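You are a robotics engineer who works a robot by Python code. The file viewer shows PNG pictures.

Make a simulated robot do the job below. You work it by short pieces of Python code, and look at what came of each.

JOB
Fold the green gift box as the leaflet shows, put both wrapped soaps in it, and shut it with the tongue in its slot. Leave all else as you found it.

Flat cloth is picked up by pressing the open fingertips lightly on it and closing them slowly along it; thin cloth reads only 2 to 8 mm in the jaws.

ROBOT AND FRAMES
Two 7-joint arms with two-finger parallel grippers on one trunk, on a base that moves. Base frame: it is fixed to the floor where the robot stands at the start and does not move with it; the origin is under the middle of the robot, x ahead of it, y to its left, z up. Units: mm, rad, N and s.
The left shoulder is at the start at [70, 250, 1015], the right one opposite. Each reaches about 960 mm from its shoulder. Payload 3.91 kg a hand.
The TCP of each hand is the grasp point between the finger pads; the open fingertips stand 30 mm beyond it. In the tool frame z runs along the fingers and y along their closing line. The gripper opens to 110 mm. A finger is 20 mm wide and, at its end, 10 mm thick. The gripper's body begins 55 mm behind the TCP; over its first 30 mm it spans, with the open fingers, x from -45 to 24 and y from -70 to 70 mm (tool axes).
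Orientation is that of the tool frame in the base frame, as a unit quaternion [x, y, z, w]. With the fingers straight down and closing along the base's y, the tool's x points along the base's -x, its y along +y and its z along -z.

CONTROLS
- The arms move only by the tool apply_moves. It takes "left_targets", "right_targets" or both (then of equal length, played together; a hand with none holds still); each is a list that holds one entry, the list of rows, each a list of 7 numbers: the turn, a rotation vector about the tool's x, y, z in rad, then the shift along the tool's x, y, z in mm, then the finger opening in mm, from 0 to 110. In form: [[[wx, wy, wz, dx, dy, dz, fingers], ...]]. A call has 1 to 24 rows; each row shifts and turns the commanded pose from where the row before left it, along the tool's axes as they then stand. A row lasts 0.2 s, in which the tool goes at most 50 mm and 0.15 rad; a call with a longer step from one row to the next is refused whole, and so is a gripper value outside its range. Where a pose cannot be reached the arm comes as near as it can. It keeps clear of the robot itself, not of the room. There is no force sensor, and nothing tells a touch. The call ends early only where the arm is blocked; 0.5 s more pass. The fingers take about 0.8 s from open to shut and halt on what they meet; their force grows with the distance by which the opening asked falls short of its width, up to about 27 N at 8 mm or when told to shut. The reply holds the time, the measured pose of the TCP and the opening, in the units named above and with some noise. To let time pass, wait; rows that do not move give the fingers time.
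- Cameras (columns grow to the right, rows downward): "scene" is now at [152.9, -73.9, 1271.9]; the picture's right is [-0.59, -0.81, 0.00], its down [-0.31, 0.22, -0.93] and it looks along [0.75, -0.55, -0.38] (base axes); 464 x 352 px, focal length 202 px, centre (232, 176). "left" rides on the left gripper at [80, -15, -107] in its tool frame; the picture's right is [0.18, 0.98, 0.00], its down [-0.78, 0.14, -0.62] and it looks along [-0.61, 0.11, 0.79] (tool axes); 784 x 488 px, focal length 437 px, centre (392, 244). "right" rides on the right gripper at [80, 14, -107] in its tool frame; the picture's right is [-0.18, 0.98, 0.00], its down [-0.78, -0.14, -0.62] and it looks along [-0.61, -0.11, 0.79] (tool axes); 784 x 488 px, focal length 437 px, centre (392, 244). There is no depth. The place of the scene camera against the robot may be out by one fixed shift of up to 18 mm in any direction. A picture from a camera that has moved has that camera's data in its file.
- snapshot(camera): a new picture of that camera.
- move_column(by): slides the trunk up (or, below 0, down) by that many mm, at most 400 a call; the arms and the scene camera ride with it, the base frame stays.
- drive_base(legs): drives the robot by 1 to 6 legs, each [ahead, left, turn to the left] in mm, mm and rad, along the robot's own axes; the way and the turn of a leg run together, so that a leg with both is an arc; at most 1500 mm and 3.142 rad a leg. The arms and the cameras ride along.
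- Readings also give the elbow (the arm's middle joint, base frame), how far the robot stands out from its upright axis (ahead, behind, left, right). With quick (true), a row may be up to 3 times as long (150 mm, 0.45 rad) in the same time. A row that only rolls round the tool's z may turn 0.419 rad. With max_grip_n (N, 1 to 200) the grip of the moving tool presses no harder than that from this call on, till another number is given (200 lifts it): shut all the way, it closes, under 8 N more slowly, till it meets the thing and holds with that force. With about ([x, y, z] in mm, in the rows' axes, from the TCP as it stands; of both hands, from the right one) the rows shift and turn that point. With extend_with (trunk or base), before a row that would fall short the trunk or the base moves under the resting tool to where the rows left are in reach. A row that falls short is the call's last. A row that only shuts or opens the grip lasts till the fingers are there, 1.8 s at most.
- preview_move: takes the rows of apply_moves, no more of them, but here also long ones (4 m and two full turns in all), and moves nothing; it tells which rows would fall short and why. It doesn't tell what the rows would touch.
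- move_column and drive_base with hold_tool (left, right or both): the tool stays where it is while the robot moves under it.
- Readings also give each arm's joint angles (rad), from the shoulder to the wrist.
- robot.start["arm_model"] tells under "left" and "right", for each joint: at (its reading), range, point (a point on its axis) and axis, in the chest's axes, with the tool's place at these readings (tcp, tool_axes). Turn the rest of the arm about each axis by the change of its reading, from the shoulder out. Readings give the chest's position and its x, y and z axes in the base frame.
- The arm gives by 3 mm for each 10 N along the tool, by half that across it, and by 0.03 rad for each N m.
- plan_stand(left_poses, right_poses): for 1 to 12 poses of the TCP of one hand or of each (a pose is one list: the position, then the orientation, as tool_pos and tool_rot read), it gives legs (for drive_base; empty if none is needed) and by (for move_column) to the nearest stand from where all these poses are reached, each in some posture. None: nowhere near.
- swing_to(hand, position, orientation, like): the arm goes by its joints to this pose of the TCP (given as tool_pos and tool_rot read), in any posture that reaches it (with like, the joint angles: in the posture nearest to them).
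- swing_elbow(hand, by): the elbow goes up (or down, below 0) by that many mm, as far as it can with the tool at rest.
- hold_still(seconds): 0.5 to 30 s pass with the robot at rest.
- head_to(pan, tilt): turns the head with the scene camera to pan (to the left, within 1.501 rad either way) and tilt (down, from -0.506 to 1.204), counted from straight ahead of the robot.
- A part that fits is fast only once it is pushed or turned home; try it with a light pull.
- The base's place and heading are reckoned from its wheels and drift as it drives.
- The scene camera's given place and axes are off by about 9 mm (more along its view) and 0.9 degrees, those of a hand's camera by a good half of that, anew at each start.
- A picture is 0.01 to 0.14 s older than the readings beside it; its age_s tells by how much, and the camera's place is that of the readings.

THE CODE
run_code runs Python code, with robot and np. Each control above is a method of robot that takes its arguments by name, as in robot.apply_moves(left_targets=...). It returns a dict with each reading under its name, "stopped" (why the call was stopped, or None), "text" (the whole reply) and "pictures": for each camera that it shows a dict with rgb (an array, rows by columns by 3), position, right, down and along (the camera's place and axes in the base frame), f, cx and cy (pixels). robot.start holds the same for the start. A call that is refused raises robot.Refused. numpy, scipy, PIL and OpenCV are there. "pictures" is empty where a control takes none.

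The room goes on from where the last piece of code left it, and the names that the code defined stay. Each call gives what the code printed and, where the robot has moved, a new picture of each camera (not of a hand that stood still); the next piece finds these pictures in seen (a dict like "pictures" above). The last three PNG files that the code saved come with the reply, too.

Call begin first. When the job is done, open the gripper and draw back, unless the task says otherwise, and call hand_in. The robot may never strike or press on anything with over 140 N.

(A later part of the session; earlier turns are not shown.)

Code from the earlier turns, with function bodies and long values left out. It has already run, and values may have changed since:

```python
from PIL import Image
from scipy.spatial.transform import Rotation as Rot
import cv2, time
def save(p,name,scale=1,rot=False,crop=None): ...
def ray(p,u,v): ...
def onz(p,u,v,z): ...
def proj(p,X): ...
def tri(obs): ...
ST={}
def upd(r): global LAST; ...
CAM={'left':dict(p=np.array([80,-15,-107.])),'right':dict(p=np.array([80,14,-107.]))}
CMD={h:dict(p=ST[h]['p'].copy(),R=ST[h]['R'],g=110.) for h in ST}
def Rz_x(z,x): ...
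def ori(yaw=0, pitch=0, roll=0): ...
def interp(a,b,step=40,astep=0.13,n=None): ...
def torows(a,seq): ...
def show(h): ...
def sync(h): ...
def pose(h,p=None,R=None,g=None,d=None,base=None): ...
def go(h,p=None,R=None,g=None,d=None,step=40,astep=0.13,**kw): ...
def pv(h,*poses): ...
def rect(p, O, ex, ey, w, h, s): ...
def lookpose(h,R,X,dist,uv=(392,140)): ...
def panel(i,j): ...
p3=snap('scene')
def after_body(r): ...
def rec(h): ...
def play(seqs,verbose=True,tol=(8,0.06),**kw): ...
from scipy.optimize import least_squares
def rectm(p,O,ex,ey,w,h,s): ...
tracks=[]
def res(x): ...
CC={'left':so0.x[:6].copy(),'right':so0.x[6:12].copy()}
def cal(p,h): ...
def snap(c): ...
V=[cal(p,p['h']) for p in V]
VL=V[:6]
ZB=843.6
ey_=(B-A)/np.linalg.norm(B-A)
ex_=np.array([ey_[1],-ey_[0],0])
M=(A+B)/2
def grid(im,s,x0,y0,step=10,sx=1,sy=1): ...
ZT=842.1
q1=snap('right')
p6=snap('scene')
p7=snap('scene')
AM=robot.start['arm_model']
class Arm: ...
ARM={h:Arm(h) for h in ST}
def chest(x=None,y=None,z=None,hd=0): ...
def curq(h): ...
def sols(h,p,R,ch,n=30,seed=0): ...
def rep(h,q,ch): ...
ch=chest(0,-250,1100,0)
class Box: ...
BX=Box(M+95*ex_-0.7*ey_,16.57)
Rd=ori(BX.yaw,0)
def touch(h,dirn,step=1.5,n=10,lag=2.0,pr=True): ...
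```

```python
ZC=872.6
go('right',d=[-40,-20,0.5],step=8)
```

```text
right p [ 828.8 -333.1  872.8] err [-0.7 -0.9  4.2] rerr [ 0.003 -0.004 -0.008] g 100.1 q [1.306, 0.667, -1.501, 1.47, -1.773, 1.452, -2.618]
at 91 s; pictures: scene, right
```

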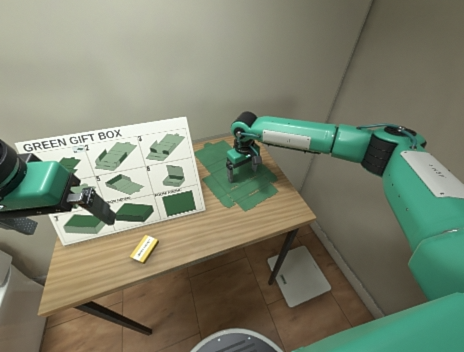

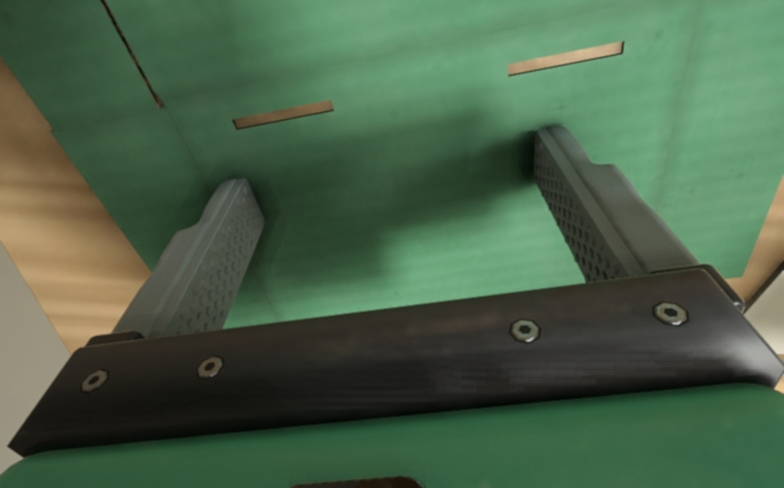

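```python
def fitpose(obs,z=None,B=None):
    # obs: (pic,(u,v) px,(bu,bv[,bw]))
    B=B or BX
    def f(x):
        b=Box([x[0],x[1],ZB if z is None else z],x[2]);return np.concatenate([proj(p,b.P(*X))-uv for p,uv,X in obs])
    s=least_squares(f,[B.o[0],B.o[1],B.yaw]);print('fit',s.x,'res',np.round(s.fun,1));return Box([s.x[0],s.x[1],ZB if z is None else z],s.x[2])
def Tr(a,ax,deg):
    R=Rot.from_rotvec(np.array(ax,float)*np.radians(deg)).as_matrix();T=np.eye(4);T[:3,:3]=R;T[:3,3]=np.array(a)-R@np.array(a);return T
ANG=dict(sl=0,sr=0,el=0,er=0,f=0,r=0,i=0,b=0,l=0,t=0)
PAN=dict(floor=[[(0,-81),(118.5,-81),(118.5,81),(0,81)],[(10,28),(14.5,28),(14.5,62),(10,62)],[(10,-28),(14.5,-28),(14.5,-62),(10,-62)]],
 f=[[(0,-82),(0,82),(-42,82),(-42,-82)]],r=[[(-42,-79),(-42,79),(-54,78.5),(-54,-78.5)],[(-46,-21.5),(-46,21.5),(-50,21.5),(-50,-21.5)]],
 i=[[(-54,-78.5),(-54,78.5),(-95,76),(-95,61),(-97.3,59),(-97.3,31),(-95,29),(-95,-29),(-97.3,-31),(-97.3,-59),(-95,-61),(-95,-76)]],
 b=[[(118.5,-81),(162.5,-81),(162.5,81),(118.5,81)]],l=[[(162.5,-81),(275,-81),(275,81),(162.5,81)]],t=[[(275,-20),(285,-20),(299,-11),(299,11),(285,20),(275,20)]])
for nm,s_ in(('l',1),('r',-1)):
    PAN['s'+nm]=[[(2,81*s_),(117,81*s_),(117,123.5*s_),(2,123.5*s_)]];PAN['e'+nm]=[[(2,83.5*s_),(2,122.5*s_),(-33,122.5*s_),(-52.5,112*s_),(-52.5,83.5*s_)]]
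def frames(A):
    F={'floor':np.eye(4)}
    F['sl']=Tr([0,81,0],[1,0,0],A['sl']);F['sr']=Tr([0,-81,0],[-1,0,0],A['sr'])
    F['el']=F['sl']@Tr([2,0,0],[0,1,0],A['el']);F['er']=F['sr']@Tr([2,0,0],[0,1,0],A['er'])
    F['f']=Tr([0,0,0],[0,1,0],A['f']);F['r']=F['f']@Tr([-42,0,0],[0,1,0],A['r']);F['i']=F['r']@Tr([-54,0,0],[0,1,0],A['i'])
    F['b']=Tr([118.5,0,0],[0,-1,0],A['b']);F['l']=F['b']@Tr([162.5,0,0],[0,-1,0],A['l']);F['t']=F['l']@Tr([275,0,0],[0,-1,0],A['t'])
    return F
def bpt(pan,u,v,w=0,A=None): return (frames(A or ANG)[pan]@[u,v,w,1])[:3]
def overlay(p,name,B=None,A=None,scale=1.5,rot=False,crop=None,pans=None):
    B=B or BX;F=frames(A or ANG)
    im=cv2.resize(np.ascontiguousarray(p['rgb']),None,fx=scale,fy=scale,interpolation=cv2.INTER_CUBIC)
    for k,polys in PAN.items():
        if pans is not None and k not in pans: continue
        for pl in polys:
            X=B.P(np.array([(F[k]@[u,v,0,1])[:3] for u,v in pl]))
            if ((X-p['position'])@p['along']).min()<10: continue
            uv=(proj(p,X)+0.5)*scale-0.5
            cv2.polylines(im,[np.round(uv*16).astype(np.int32)],True,(255,60,255),1,cv2.LINE_AA,4)
    if crop is not None: im=im[int(crop[1]*scale):int(crop[3]*scale),int(crop[0]*scale):int(crop[2]*scale)]
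    if rot: im=im[::-1,::-1]
    Image.fromarray(np.ascontiguousarray(im)).save(name)
p=snap('right')
BX=fitpose([(p,(233,120),(10,-62)),(p,(333,110),(14.5,-28)),(p,(508,76),(14.5,28)),(p,(623,42),(10,62))])
print(BX.L(ST['right']['p']))
go('right',d=[-40,-10,1.5],R=ori(9,0),step=3)
overlay(snap('right'),'a.png',Box(BX.o,BX.yaw))
```

```text
fit [ 786.444 -330.959   17.04 ] res [-4.3 -0.9  0.1  2.7  0.6  2.5  3.2 -1.9]
[ 39.869 -14.459  29.2  ]
right p [ 789.7 -343.4  872.2] err [ 0.2 -1.2  2.1] rerr [ 0.    -0.004 -0.001] g 100.1 q [1.283, 0.756, -1.497, 1.625, -1.792, 1.454, -2.426]
at 94 s; pictures: scene, right, a.png
```

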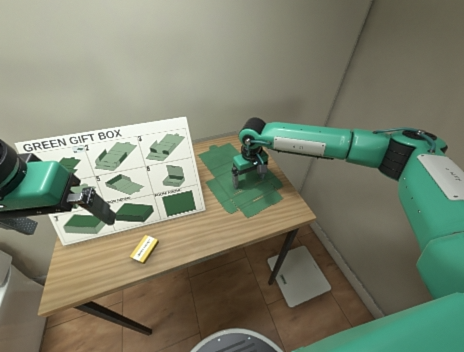

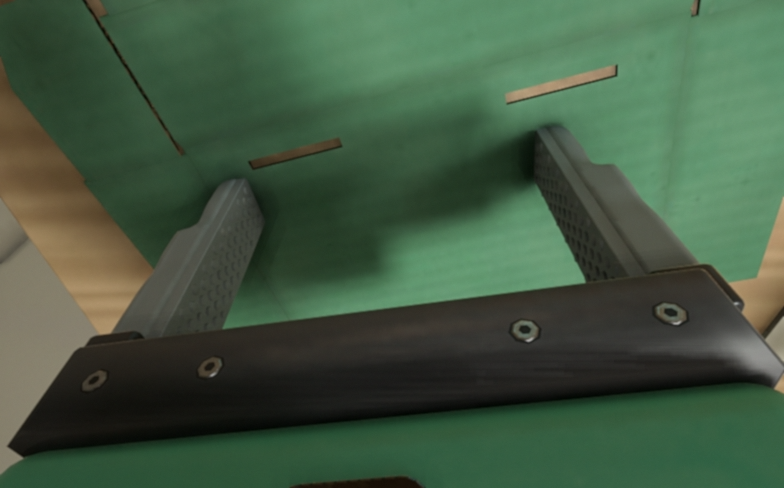

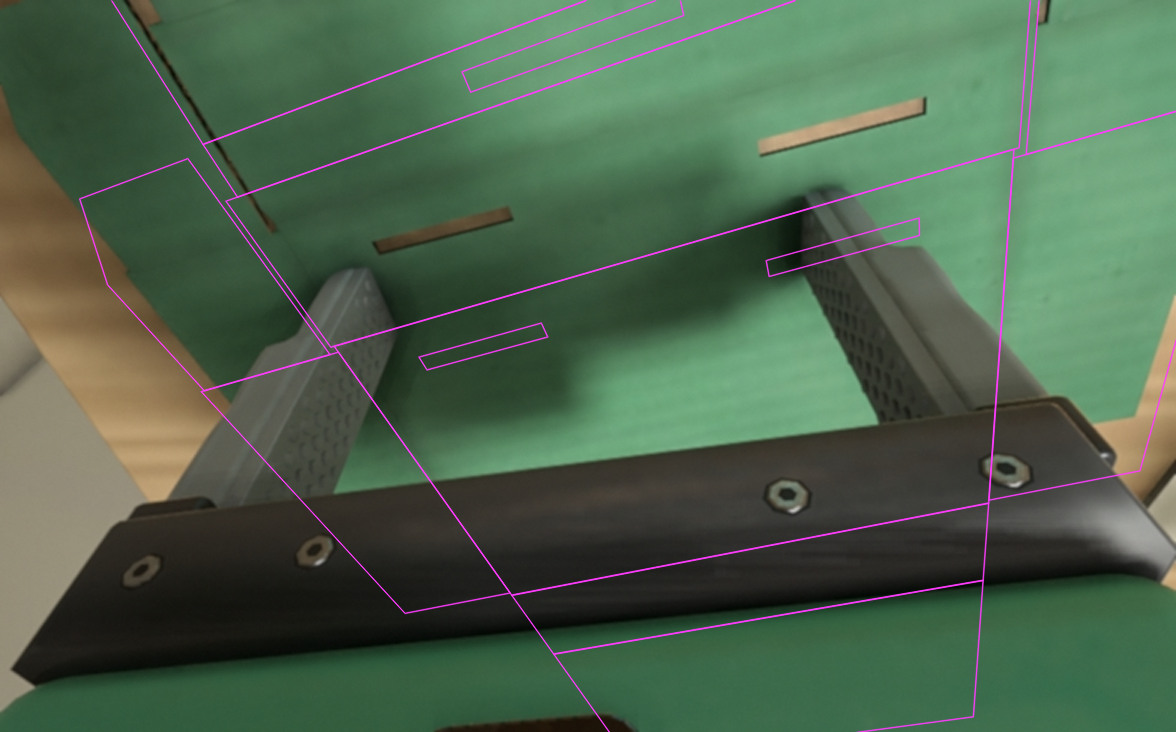

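```python
p=snap('right')
BX=fitpose([(p,(249,162),(10,-62)),(p,(342,146),(14.5,-28)),(p,(506,104),(14.5,28)),(p,(617,65),(10,62))])
go('right',d=[0,0,15],step=10)
go('right',BX.P(110,0,42),ori(BX.yaw,0),step=20)
go('right',BX.P(110,0,26.5),step=5)
go('right',d=[-150,-25,0],R=ori(1,0),step=6)
```

```text
fit [ 756.68  -336.067   14.019] res [-6.5  0.2 -1.6  3.8  2.1  2.7  5.  -2.3]
right p [ 788.5 -343.4  884.1] err [-1.  -1.2 -1. ] rerr [ 0.    -0.002 -0.001] g 100.1 q [1.3, 0.759, -1.489, 1.635, -1.777, 1.477, -2.423]
right p [ 862.3 -310.   885.6] err [-1.1 -0.6  0. ] rerr [-0.002  0.002 -0.002] g 100.1 q [1.333, 0.567, -1.485, 1.333, -1.758, 1.484, -2.62]
right p [ 864.4 -310.6  871.7] err [ 1.  -1.2  1.6] rerr [ 0.     0.    -0.004] g 100.0 q [1.316, 0.562, -1.491, 1.318, -1.768, 1.461, -2.627]
right p [ 713.6 -335.   872.4] err [ 0.2 -0.6  2.3] rerr [ 0.    -0.004 -0.001] g 100.1 q [1.239, 0.852, -1.496, 1.881, -1.836, 1.468, -2.128]
at 103 s; pictures: scene, right
```

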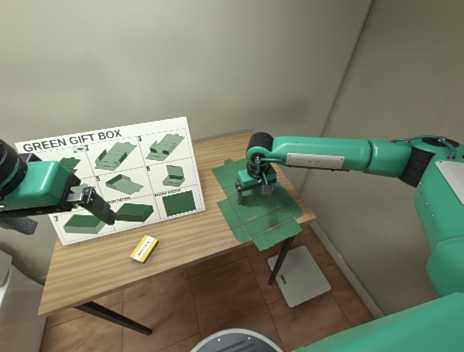

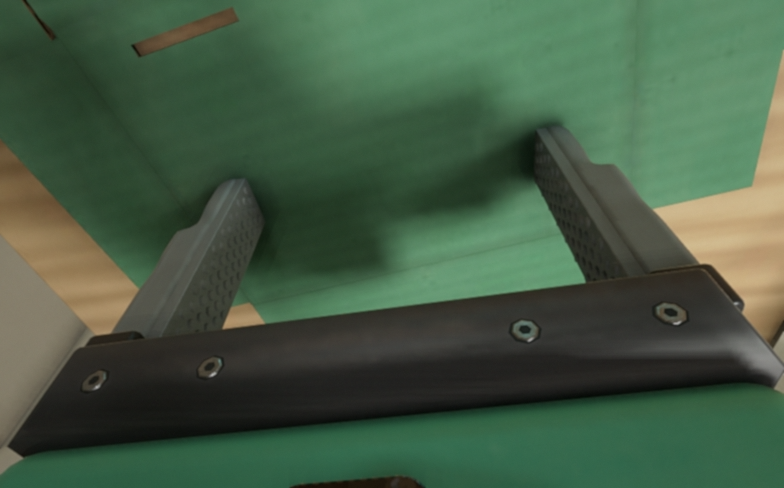

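```python
go('right',d=[0,0,20],step=10)
R_=ori(0,-5)
go('right',lookpose('right',R_,[620,-350,843],300,(392,150)),R_)
p=rec('right');p=snap('right');W=[p]
save(p,'a.png',1.5)
```

```text
right p [ 714.1 -335.3  890.6] err [ 0.7 -0.9  0.5] rerr [ 0.    -0.002 -0.003] g 100.1 q [1.264, 0.859, -1.48, 1.897, -1.81, 1.499, -2.122]
right p [ 586.  -342.4 1010.6] err [ 0.4 -1.2  1. ] rerr [-0.002 -0.007  0.   ] g 100.1 q [1.408, 1.025, -1.367, 2.286, -1.517, 1.702, -1.881]
at 106 s; pictures: scene, right, a.png
```

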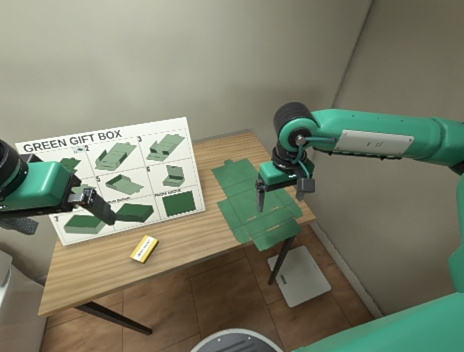

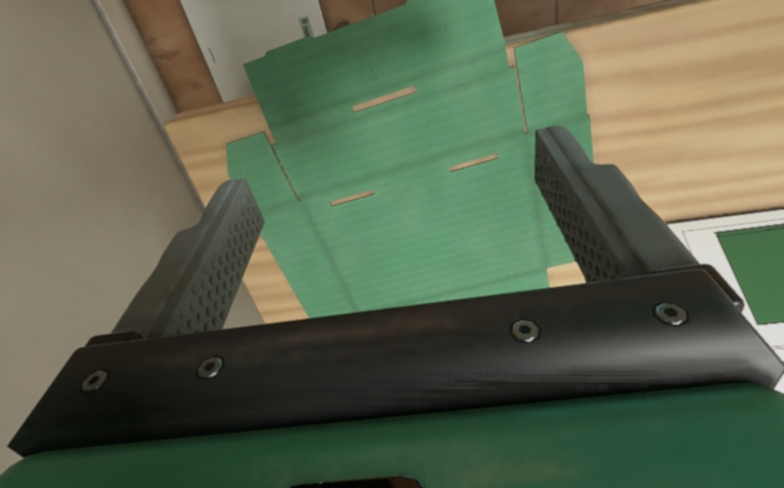

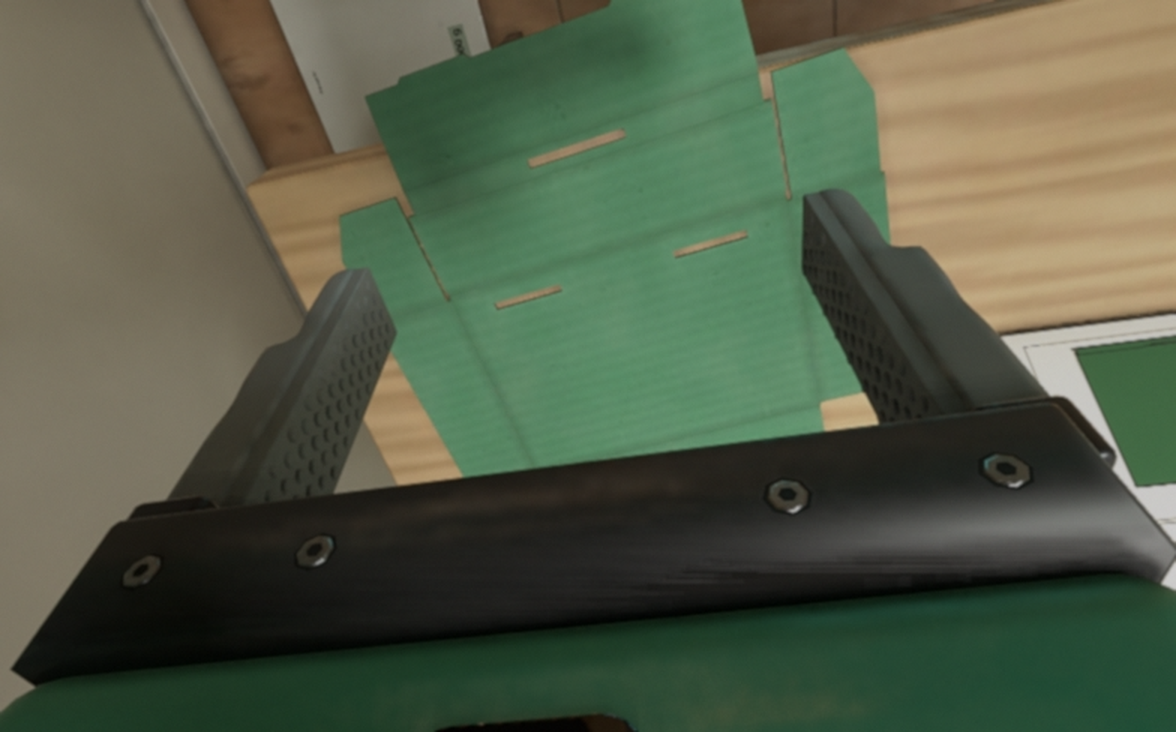

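```python
k=1/1.5
BX=fitpose([(p,(496*k,304*k),(10,-62)),(p,(747*k,232*k),(10,62)),(p,(367*k,96*k),(-95,-76)),(p,(845*k,48*k),(-52.5,112)),(p,(395*k,198*k),(-52.5,-83.5)),(p,(821*k,402*k),(117,81))])
print('edge',onz(p,166,124,ZT),onz(p,730,0,ZT),onz(p,600,25,ZT))
tgt=np.array([574.5,-345,ZB]);dy=2.1-BX.yaw
c0=BX.P(90,0,0);c1=Box(tgt,2.1).P(90,0,0);print(c1-c0,dy)
go('right',BX.P(90,0,45),ori(BX.yaw,0),step=30)
go('right',BX.P(90,0,26.5),step=5)
go('right',d=(c1-c0)*1.25,R=ori(BX.yaw+dy*1.9,0),step=3)
go('right',d=[0,0,20],step=10)
R_=ori(0,-5)
go('right',lookpose('right',R_,[580,-350,843],300,(392,150)),R_)
p=rec('right');p=snap('right');W=[p]
overlay(p,'a.png',Box(tgt,2.1))
```

```text
fit [ 639.759 -343.69     7.835] res [-1.2  0.9  1.3 -0.3 -2.8 -0.1  2.1 -0.  -0.2  0.5  0.6  1.2]
edge [ 582.95  -495.733  842.1  ] [ 572.283 -149.946  842.1  ] [ 572.516 -220.015  842.1  ]
[-64.479 -10.281   0.   ] -5.734778928862612
right p [ 728.6 -332.6  890.2] err [-0.3 -1.2  1.6] rerr [-0.004  0.002 -0.003] g 100.1 q [1.267, 0.827, -1.484, 1.841, -1.808, 1.499, -2.264]
right p [ 728.5 -332.   871.7] err [-0.4 -0.6  1.6] rerr [-0.004  0.002 -0.003] g 99.9 q [1.243, 0.822, -1.494, 1.826, -1.833, 1.47, -2.269]
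right p [ 649.3 -345.   872.2] err [ 1.  -0.7  2.1] rerr [ 0.002 -0.004 -0.003] g 100.0 q [1.183, 0.96, -1.491, 2.079, -1.887, 1.47, -1.962]
right p [ 649.7 -344.7  891.5] err [ 1.4 -0.4  1.4] rerr [ 0.    -0.    -0.003] g 100.0 q [1.237, 0.965, -1.497, 2.098, -1.84, 1.491, -1.951]
right p [ 545.4 -340.4 1008.9] err [-0.2  0.8 -0.7] rerr [-0.002 -0.007 -0.002] g 100.0 q [1.389, 1.065, -1.351, 2.405, -1.511, 1.698, -1.801]
at 118 s; pictures: scene, right, a.png
```

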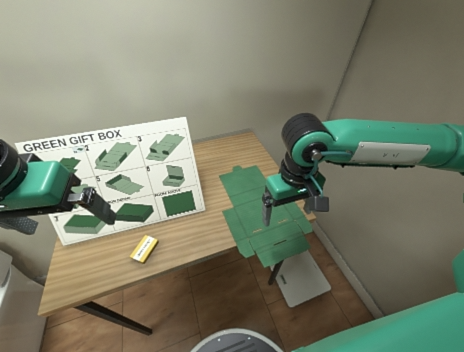

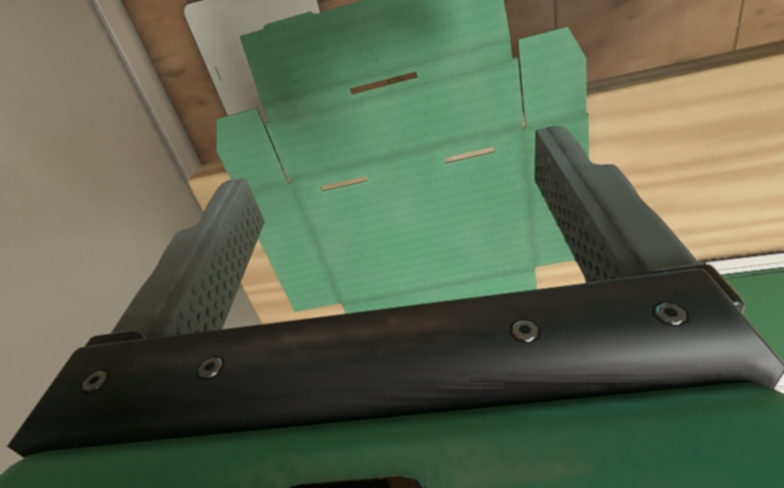

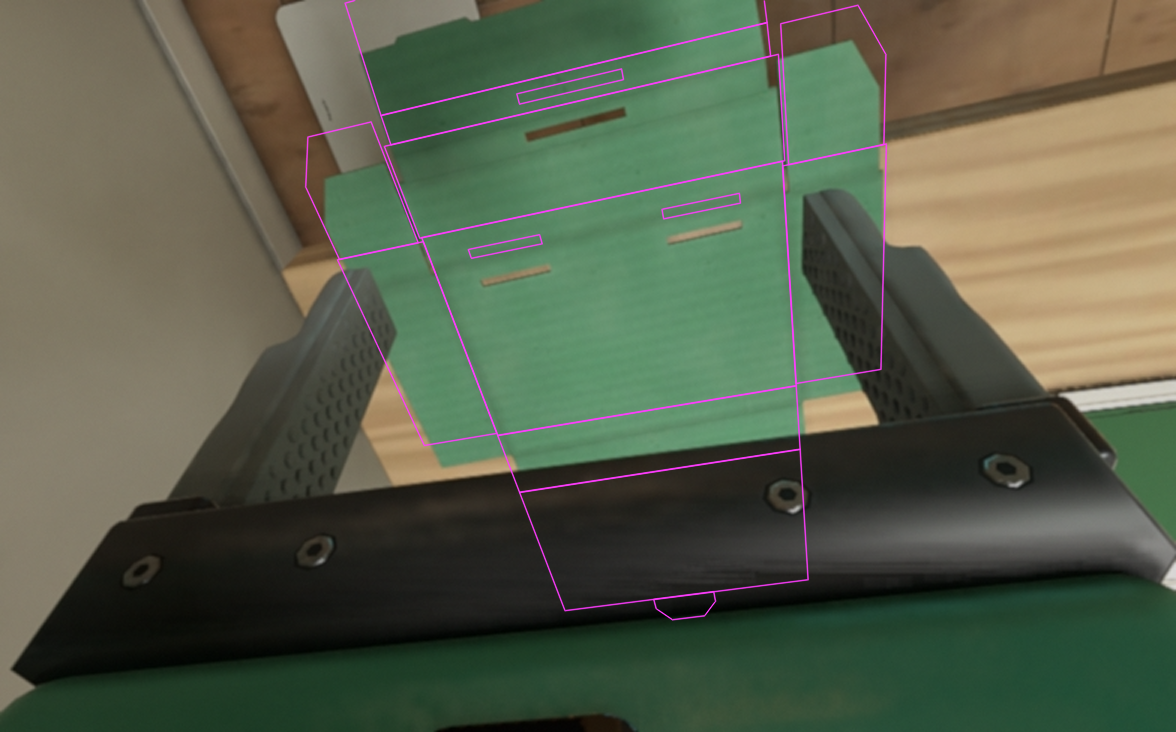

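```python
BX=fitpose([(p,(482*k,282*k),(10,-62)),(p,(742*k,222*k),(10,62)),(p,(361*k,55*k),(-95,-76)),(p,(853*k,41*k),(-52.5,112)),(p,(383*k,165*k),(-52.5,-83.5)),(p,(804*k,401*k),(117,81))])
go('right',BX.P(70,0,45),ori(BX.yaw,0),step=30)
go('right',BX.P(70,0,26.5),step=5)
go('right',d=[(575-BX.o[0])*1.45,0,0],step=3)
go('right',d=[0,0,20],step=10)
go('right',[600,-380,1080],ori(0,0))
go('left',[600,60,1150],ori(-10,10))
after_body(robot.drive_base(legs=[[-150,-145,0.03]]))
after_body(robot.move_column(by=-70))
upd(robot.head_to(pan=-0.2,tilt=0.8))
```

```text
fit [ 590.214 -343.982    3.811] res [-0.8  0.2  0.8  0.  -2.  -0.   0.7  0.1  1.2 -0.   0.   0.5]
right p [ 660.3 -340.1  888.5] err [ 0.2 -0.8 -0.1] rerr [-0.002  0.006 -0.002] g 100.0 q [1.244, 0.937, -1.489, 2.059, -1.826, 1.503, -2.084]
right p [ 659.8 -340.5  873. ] err [-0.3 -1.2  2.9] rerr [-0.002  0.002 -0.002] g 99.9 q [1.216, 0.934, -1.503, 2.046, -1.857, 1.475, -2.087]
right p [ 639.5 -341.   871.7] err [ 1.5 -1.7  1.6] rerr [-0.002 -0.    -0.002] g 100.0 q [1.208, 0.96, -1.52, 2.108, -1.878, 1.466, -2.046]
right p [ 637.5 -340.4  890.6] err [-0.5 -1.1  0.5] rerr [-0.004  0.004 -0.002] g 100.0 q [1.234, 0.967, -1.501, 2.124, -1.841, 1.497, -2.046]
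right p [ 601.  -380.3 1081.6] err [ 1.  -0.3  1.6] rerr [ 0.     0.004 -0.002] g 100.0 q [1.56, 1.115, -1.307, 2.26, -1.41, 1.77, -1.979]
left p [ 600.2   59.9 1149.9] err [ 0.2 -0.1 -0.1] rerr [-0.001 -0.002  0.003] g 109.9 q [2.258, 0.805, -1.871, 2.274, 1.895, -1.382, 1.223]
{'stopped': None, 'robot x, y, heading': [23.0, -250.5, 0.026], 'chest position': [29.2, -248.0, 1195.0], 'stands out': [484.0, 290.0, 605.0, 673.0], 'left_tool_pos': [448.6, -73.6, 1146.4], 'right_tool_pos': [461.1, -513.0, 1080.5]}
{'stopped': None, 'robot x, y, heading': [22.9, -250.5, 0.026], 'chest position': [25.4, -250.0, 1126.4], 'stands out': [480.0, 290.0, 602.0, 675.0], 'left_tool_pos': [446.5, -76.4, 1077.9], 'right_tool_pos': [457.6, -515.4, 1011.4]}
at 130 s; pictures: scene, right, left
```

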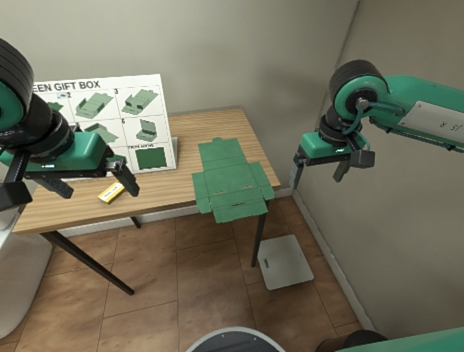

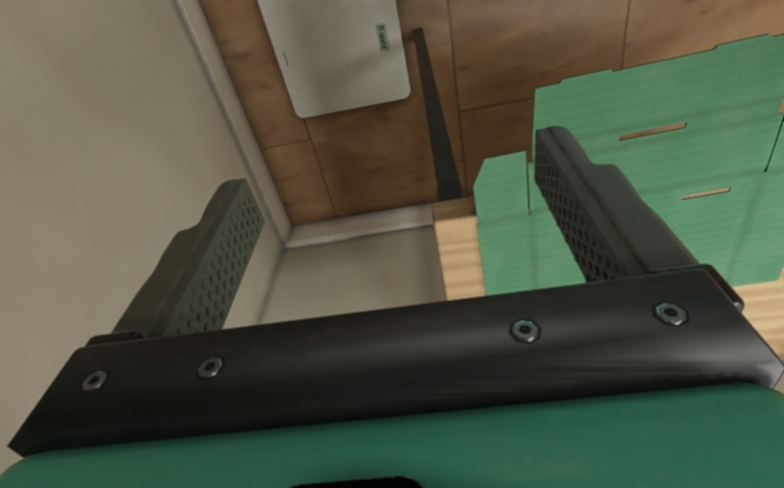

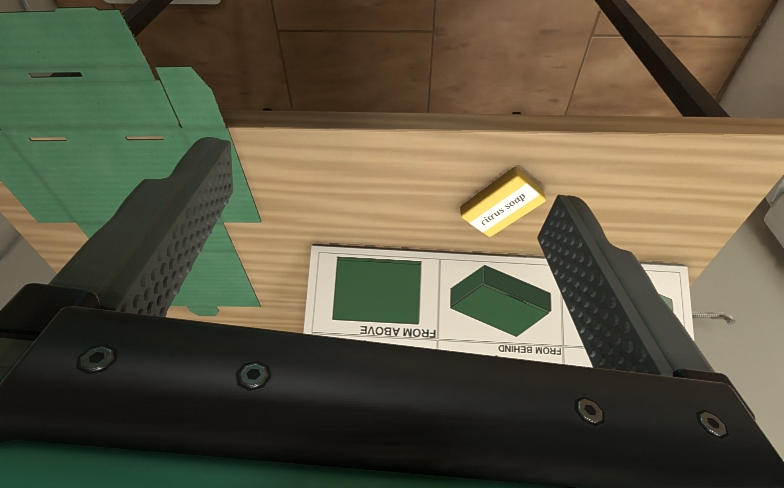

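```python
def rec(h):
    upd(robot.hold_still(seconds=0.5));p=cal(robot.snapshot(camera=h)['pictures'][h],h);p['tp']=ST[h]['p'].copy();p['tR']=ST[h]['R'];p['g']=ST[h]['g'];return p
go('right',[480,-620,1050],ori(0,0),g=110)
W=[]
X=[590,-345,843]
for R_,dist in [(ori(-10,-5),300),(ori(-10,-10),200),(ori(-55,10),200),(ori(-85,20),230),(ori(20,25),210)]:
    tp=lookpose('left',R_,X,dist,(392,150))
    go('left',tp,R_);W.append(rec('left'))
go('left',[520,-60,1050],ori(-10,0))
for R_,dist in [(ori(10,-5),300),(ori(10,-10),200),(ori(55,10),200),(ori(-35,0),230),(ori(-10,25),210)]:
    tp=lookpose('right',R_,X,dist,(392,150))
    go('right',tp,R_);W.append(rec('right'));print(LAST['right_elbow'])
save(W[0],'a.png',1.5);save(W[3],'b.png',1.5)
```

```text
right p [ 479.2 -619.5 1051.1] err [-0.8  0.5  1.1] rerr [-0.004  0.     0.004] g 110.1 q [1.574, 1.299, -1.234, 2.117, -1.391, 1.862, -2.276]
left p [ 555.5 -347.  1011.8] err [ 0.8 -0.6  2.2] rerr [0.005 0.001 0.004] g 109.9 q [1.95, 0.021, -1.836, 1.461, 2.063, -1.412, 1.136]
left p [ 598.8 -347.1  916.7] err [ 2.1 -0.9  0.8] rerr [-0.001  0.002  0.004] g 109.9 q [1.77, -0.038, -1.911, 1.265, 2.025, -1.398, 0.998]
left p [ 578.7 -329.9  914.6] err [-0.6 -0.1  0.8] rerr [-0.004 -0.004 -0.002] g 109.9 q [1.813, 0.134, -1.887, 1.625, 1.721, -1.121, 0.461]
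left p [ 584. -294.  932.] err [ 0.8 -0.5  1.5] rerr [-0.002 -0.001 -0.002] g 109.9 q [1.726, 0.325, -1.791, 1.7, 1.756, -1.035, -0.185]
left p [ 548.9 -361.8  914.2] err [-0.1 -1.   1.3] rerr [ 0.     0.007 -0.003] g 109.9 q [1.848, -0.087, -1.925, 1.667, 1.424, -1.377, 2.094]
left p [ 520.4  -59.4 1051.4] err [0.4 0.6 1.4] rerr [-0.004 -0.002 -0.004] g 109.9 q [2.012, 0.775, -1.777, 2.004, 1.895, -1.534, 0.99]
right p [ 554.6 -341.  1009.7] err [0.  1.3 0.1] rerr [-0.006  0.001  0.002] g 110.1 q [1.628, 0.559, -1.429, 1.831, -1.403, 1.766, -1.995]
[450.7, -682.1, 1141.5]
right p [ 596.1 -341.3  914.7] err [-0.5  1.3 -1.2] rerr [-0.001  0.     0.002] g 110.1 q [1.492, 0.515, -1.503, 1.66, -1.494, 1.7, -2.138]
[458.3, -668.0, 1094.1]
right p [ 578.3 -357.8  913.2] err [-0.1  1.6 -0.6] rerr [-0.003 -0.003  0.002] g 110.1 q [1.438, 0.695, -1.475, 1.934, -1.719, 1.45, -2.843]
[420.7, -730.6, 1088.5]
right p [ 576.8 -330.4  943.5] err [0.2 1.  0.5] rerr [-0.001 -0.002  0.005] g 110.1 q [1.463, 0.545, -1.417, 1.831, -1.642, 1.686, -1.236]
[454.9, -677.9, 1092.5]
right p [ 547.  -334.   912.1] err [-0.1  1.5 -0.9] rerr [-0.001 -0.003  0.002] g 110.1 q [1.485, 0.578, -1.599, 2.133, -2.107, 1.627, -1.393]
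[446.6, -692.5, 1096.3]
at 159 s; pictures: scene, right, left, a.png, b.png
```

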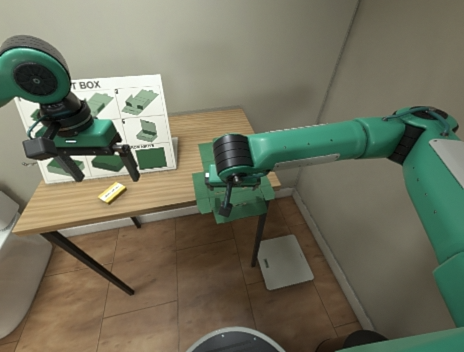

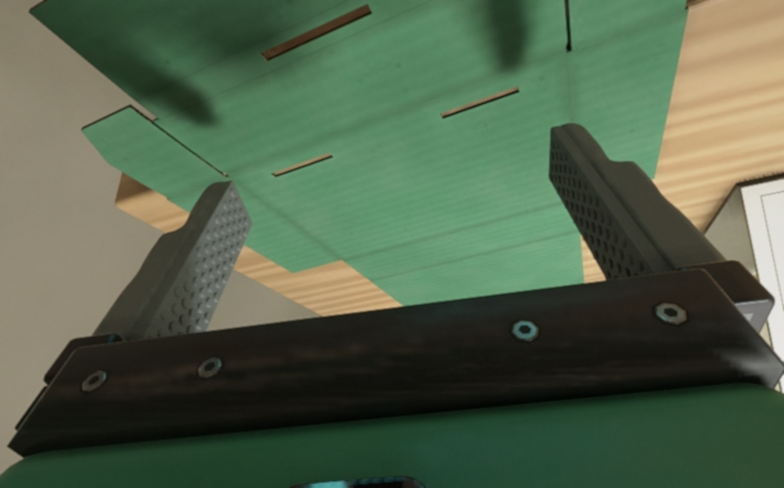

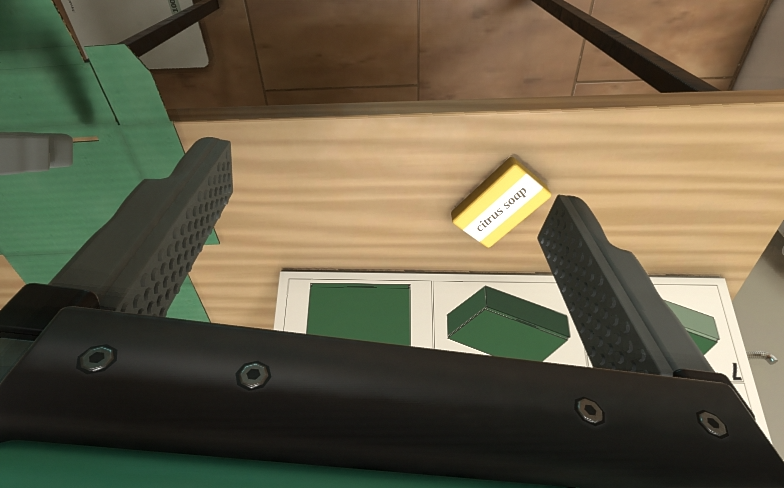

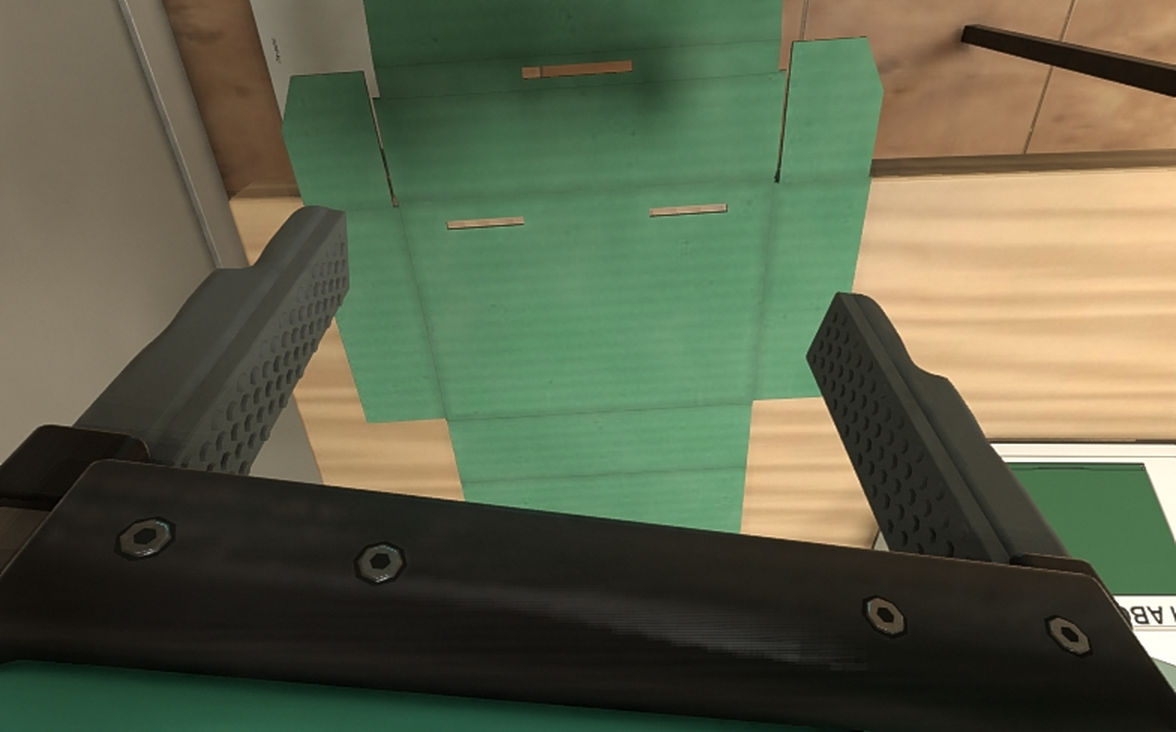

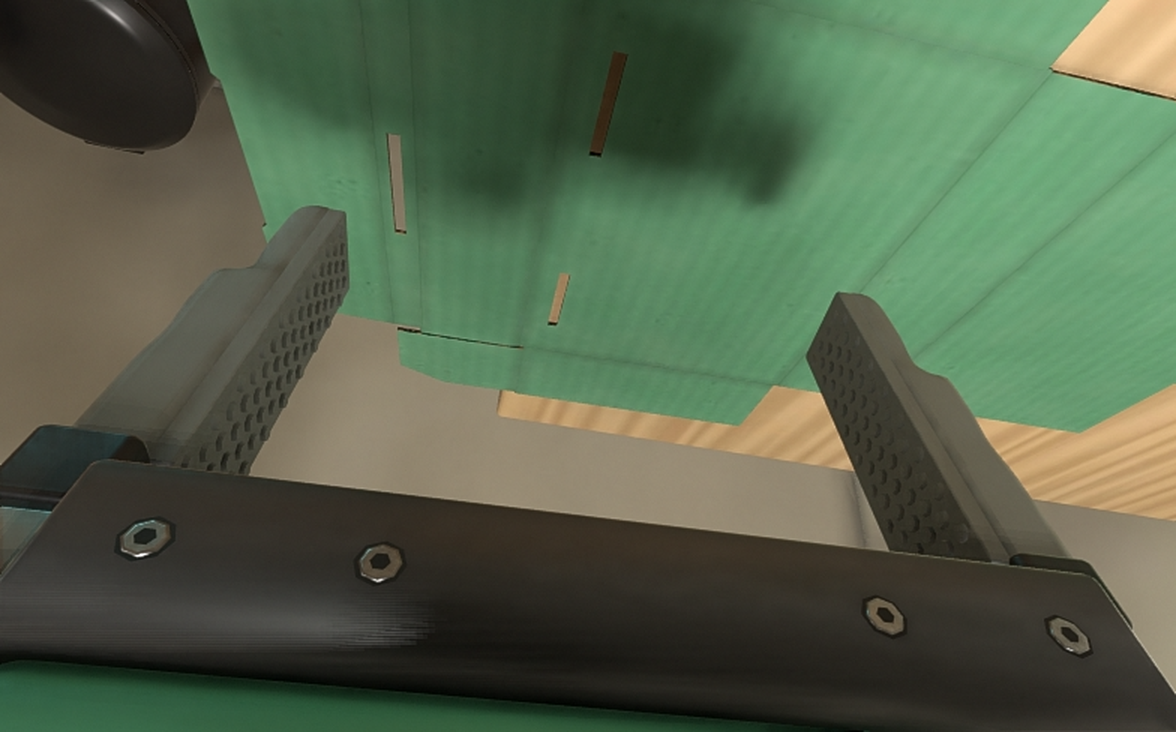

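```python
p=W[0]
BX=fitpose([(p,(447*k,221*k),(10,-62)),(p,(727*k,204*k),(10,62)),(p,(866*k,37*k),(-52.5,112)),(p,(364*k,71*k),(-52.5,-83.5)),(p,(753*k,401*k),(117,81)),(p,(367*k,422*k),(117,-123.5))])
s_=3;O=BX.P(200,150,0);ex=BX.D(0,-1,0);ey=BX.D(-1,0,0)
ims=[rectm(p,O,ex,ey,300,300,s_) for p in W]
def featg(im):
    f=im.astype(np.float32);g=(f[...,1]-f[...,0])/(f[...,1]+f[...,0]+20);return cv2.GaussianBlur(np.clip(g,0,0.12),(0,0),1.5)
G=[featg(i[0]) for i in ims]
fp=[(12,-62),(12,-28),(12,28),(12,62),(-48,21.5),(-48,-21.5),(-52.5,112),(-52.5,-112),(-52.5,83.5),(-52.5,-83.5),(117,81),(117,-81),(117,123.5),(117,-123.5)]
tr2=[]
for (u,v) in fp:
    x=int((150-v)*s_);y=int((200-u)*s_);a=20;b=a+18;T=G[0][y-a:y+a+1,x-a:x+a+1];tr=[]
    for i,p in enumerate(W):
        if ims[i][1][y-a-6:y+a+7,x-a-6:x+a+7].min()==0: continue
        c=cv2.matchTemplate(G[i][y-b:y+b+1,x-b:x+b+1],T,cv2.TM_CCOEFF_NORMED);_,mx,_,(cx,cy)=cv2.minMaxLoc(c)
        if mx<0.85 or min(cx,cy)==0 or max(cx,cy)==c.shape[0]-1: continue
        dx=0.5*(c[cy,cx-1]-c[cy,cx+1])/(c[cy,cx-1]-2*mx+c[cy,cx+1]);dy=0.5*(c[cy-1,cx]-c[cy+1,cx])/(c[cy-1,cx]-2*mx+c[cy+1,cx])
        tr.append((12+i,proj(p,O+ex*(x+cx+dx-(b-a))/s_+ey*(y+cy+dy-(b-a))/s_)))
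    if len(tr)>=3: tr2.append((2,BX.P(u,v,0),tr));print((u,v),len(tr),end='; ')
TA=tracks+tr2;VA=V+W
oi=np.array([i for t in TA for i,_ in t[2]]);oj=np.array([j for j,t in enumerate(TA) for _ in t[2]]);ouv=np.array([uv for t in TA for _,uv in t[2]])
RC=np.array([np.array([p['right'],p['down'],p['along']]).T for p in VA]);PC=np.array([p['position'] for p in VA]);hi=np.array([0 if p['h']=='left' else 1 for p in VA]);nV=len(VA)
for KF,KD in[(0.02,0.05),(1e-5,1e-5)]:
    x0=np.r_[np.zeros(16+6*nV),np.array([t[1] for t in TA]).ravel()]
    so=least_squares(res,x0,loss='soft_l1',x_scale='jac',max_nfev=15)
    r_=res(so.x)[:2*len(oi)]*0.4;print('rms',np.sqrt((r_**2).mean()),np.median(abs(r_)),so.cost)
    print(so.x[:12].reshape(2,6),so.x[12:16])
    X=so.x[16+6*nV:].reshape(-1,3);kk=np.array([t[0] for t in TA]);print(np.round(X[kk==0][:,2].mean(),1));print(np.round(BX.L(X[kk==2]),1))
```

```text
fit [ 577.974 -345.204    3.756] res [-0.1  0.2  0.2 -0.2  0.1  0.8  0.   0.7 -0.7 -1.8  0.5 -1.1]
(12, -62) 9; (12, -28) 10; (12, 28) 10; (12, 62) 8; (-48, 21.5) 5; (-48, -21.5) 6; (-52.5, 112) 3; (-52.5, -112) 4; (-52.5, 83.5) 3; (-52.5, -83.5) 4; (117, 81) 5; (117, -81) 6; (117, -123.5) 3; rms 1.6567411309775888 0.30352748409475794 1256.2599755097172
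[[-0.     0.     0.     0.043  0.035 -0.093]
 [-0.     0.    -0.     0.046  0.102 -0.052]] [-0.    -0.001 -0.     0.   ]
845.6
[[  11.6  -61.9   -0.4]
 [  11.6  -28.3   -0.2]
 [  11.7   27.7   -0.4]
 [  11.7   61.4   -0.4]
 [ -48.3   21.2   -0.5]
 [ -48.3  -21.6    0.2]
 [ -52.6  112.    -0.2]
 [ -52.6 -112.    -0. ]
 [ -52.6   83.6   -0.5]
 [ -52.7  -83.4   -0.2]
 [ 117.    80.9   -0. ]
 [ 116.4  -81.    -0.3]
 [ 116.7 -123.6   -0.1]]
rms 1.6473353349862334 0.30003512540822896 1265.1428766550403
[[-0.     0.     0.     0.044  0.029 -0.125]
 [-0.     0.    -0.     0.046  0.099 -0.063]] [-0. -0. -0. -0.]
845.6
[[  11.6  -61.9   -0.4]
 [  11.6  -28.3   -0.2]
 [  11.7   27.7   -0.4]
 [  11.7   61.4   -0.4]
 [ -48.3   21.2   -0.5]
 [ -48.2  -21.5    0.2]
 [ -52.6  112.    -0.2]
 [ -52.6 -112.    -0. ]
 [ -52.6   83.6   -0.5]
 [ -52.7  -83.4   -0.2]
 [ 116.9   80.9   -0. ]
 [ 116.3  -81.    -0.3]
 [ 116.7 -123.6   -0.1]]
at 159 s; pictures: none, as the robot has not moved
```

```python
for KF,KD in[(0.02,0.05),(1e-5,1e-5)]:
    x0=np.r_[np.zeros(16+6*nV),np.array([t[1] for t in TA]).ravel()]
    so=least_squares(res,x0,x_scale='jac',max_nfev=15)
    so=least_squares(res,so.x,loss='soft_l1',x_scale='jac',max_nfev=25)
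    r_=res(so.x)[:2*len(oi)]*0.4;print('rms',np.sqrt((r_**2).mean()),np.median(abs(r_)),so.cost)
    print(so.x[:12].reshape(2,6),so.x[12:16])
    X=so.x[16+6*nV:].reshape(-1,3);kk=np.array([t[0] for t in TA]);print(np.round(X[kk==0][:,2].mean(),1));print(np.round(BX.L(X[kk==2]),1).tolist())
```

```text
rms 0.20517575492468731 0.07586641525094251 117.13545908642323
[[ 0.    -0.001  0.001 -0.508 -3.154  2.299]
 [ 0.002 -0.001  0.001  0.067 -1.084  0.263]] [ 0.001  0.002 -0.003  0.002]
841.1
[[9.4, -62.4, -2.9], [9.3, -29.0, -2.6], [9.5, 27.2, -2.8], [9.7, 60.6, -3.0], [-50.2, 20.1, -2.4], [-50.3, -21.8, -2.1], [-54.4, 110.3, -2.1], [-54.8, -111.9, -2.0], [-54.3, 82.4, -2.6], [-54.7, -83.6, -2.4], [114.7, 79.6, -3.2], [113.5, -81.5, -2.8], [113.3, -123.5, -2.5]]
rms 0.2064323361625599 0.07482375787439821 118.98557281106116
[[ 0.    -0.001  0.001 -0.599 -3.242  2.66 ]
 [ 0.003 -0.001  0.001  0.1   -1.092 -0.214]] [ 0.  0. -0.  0.]
841.0
[[9.4, -62.3, -3.0], [9.3, -29.0, -2.7], [9.5, 27.2, -2.8], [9.7, 60.6, -3.0], [-50.2, 20.1, -2.4], [-50.3, -21.8, -2.2], [-54.5, 110.3, -2.1], [-54.9, -111.9, -2.1], [-54.4, 82.4, -2.7], [-54.8, -83.7, -2.5], [114.6, 79.6, -3.3], [113.4, -81.4, -2.9], [113.3, -123.5, -2.6]]
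at 159 s; pictures: none, as the robot has not moved
```

```python
dC={'left':so.x[:6].copy(),'right':so.x[6:12].copy()}
def recal(p):
    q=dict(p);R=np.array([p['right'],p['down'],p['along']]).T;c=dC[p['h']]
    q['position']=np.array(p['position'])+R@c[3:];q['right'],q['down'],q['along']=(R@Rot.from_rotvec(c[:3]).as_matrix()).T;return q
W=[recal(p) for p in W];V=[recal(p) for p in V]
for h in CC: CC[h]=CC[h]+dC[h]
ZB=840.9;ZT=839.4
for h,p in(('left',W[0]),('right',W[5])):
    CAM[h]['p']=p['tR'].inv().apply(p['position']-p['tp']);CAM[h]['R']=p['tR'].inv().as_matrix()@np.array([p['right'],p['down'],p['along']]).T
    print(h,'cam in tool',CAM[h]['p'])
    for sy in(-1,1):
        print([np.round(proj(p,p['tp']+p['tR'].apply([sx*10,sy*55,30])),0) for sx in(-1,1)])
p=W[0]
BX=fitpose([(p,(447*k,221*k),(10,-62)),(p,(727*k,204*k),(10,62)),(p,(866*k,37*k),(-52.5,112)),(p,(364*k,71*k),(-52.5,-83.5)),(p,(753*k,401*k),(117,81)),(p,(367*k,422*k),(117,-123.5))])
def topview(p,name,u0,u1,v0,v1,s=4,w=0,B=None):
    B=B or BX
    im=rect(p,B.P(u1,v1,w),B.D(0,-1,0),B.D(-1,0,0),v1-v0,u1-u0,s);Image.fromarray(grid(im,s,v1,u1,10,-1,-1)).save(name)
topview(W[0],'a.png',-80,180,-160,160,3.5)
topview(W[3],'b.png',-100,300,-140,100,3)
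# right hand as seen from the left camera
pl=snap('left');save(pl,'c.png',4,crop=(0,90,200,220))
```

```text
left cam in tool [  77.499  -13.497 -100.96 ]
[array([232., 192.]), array([229., 139.])]
[array([533., 237.]), array([554., 191.])]
right cam in tool [  76.467   14.696 -107.502]
[array([255., 224.]), array([234., 179.])]
[array([547., 178.]), array([549., 125.])]
fit [ 576.29  -345.946    3.679] res [-0.6  0.5  0.6 -0.   1.   0.4 -0.8  0.5 -0.3 -1.1 -0.1 -0.4]
at 159 s; pictures: a.png, b.png, c.png
```

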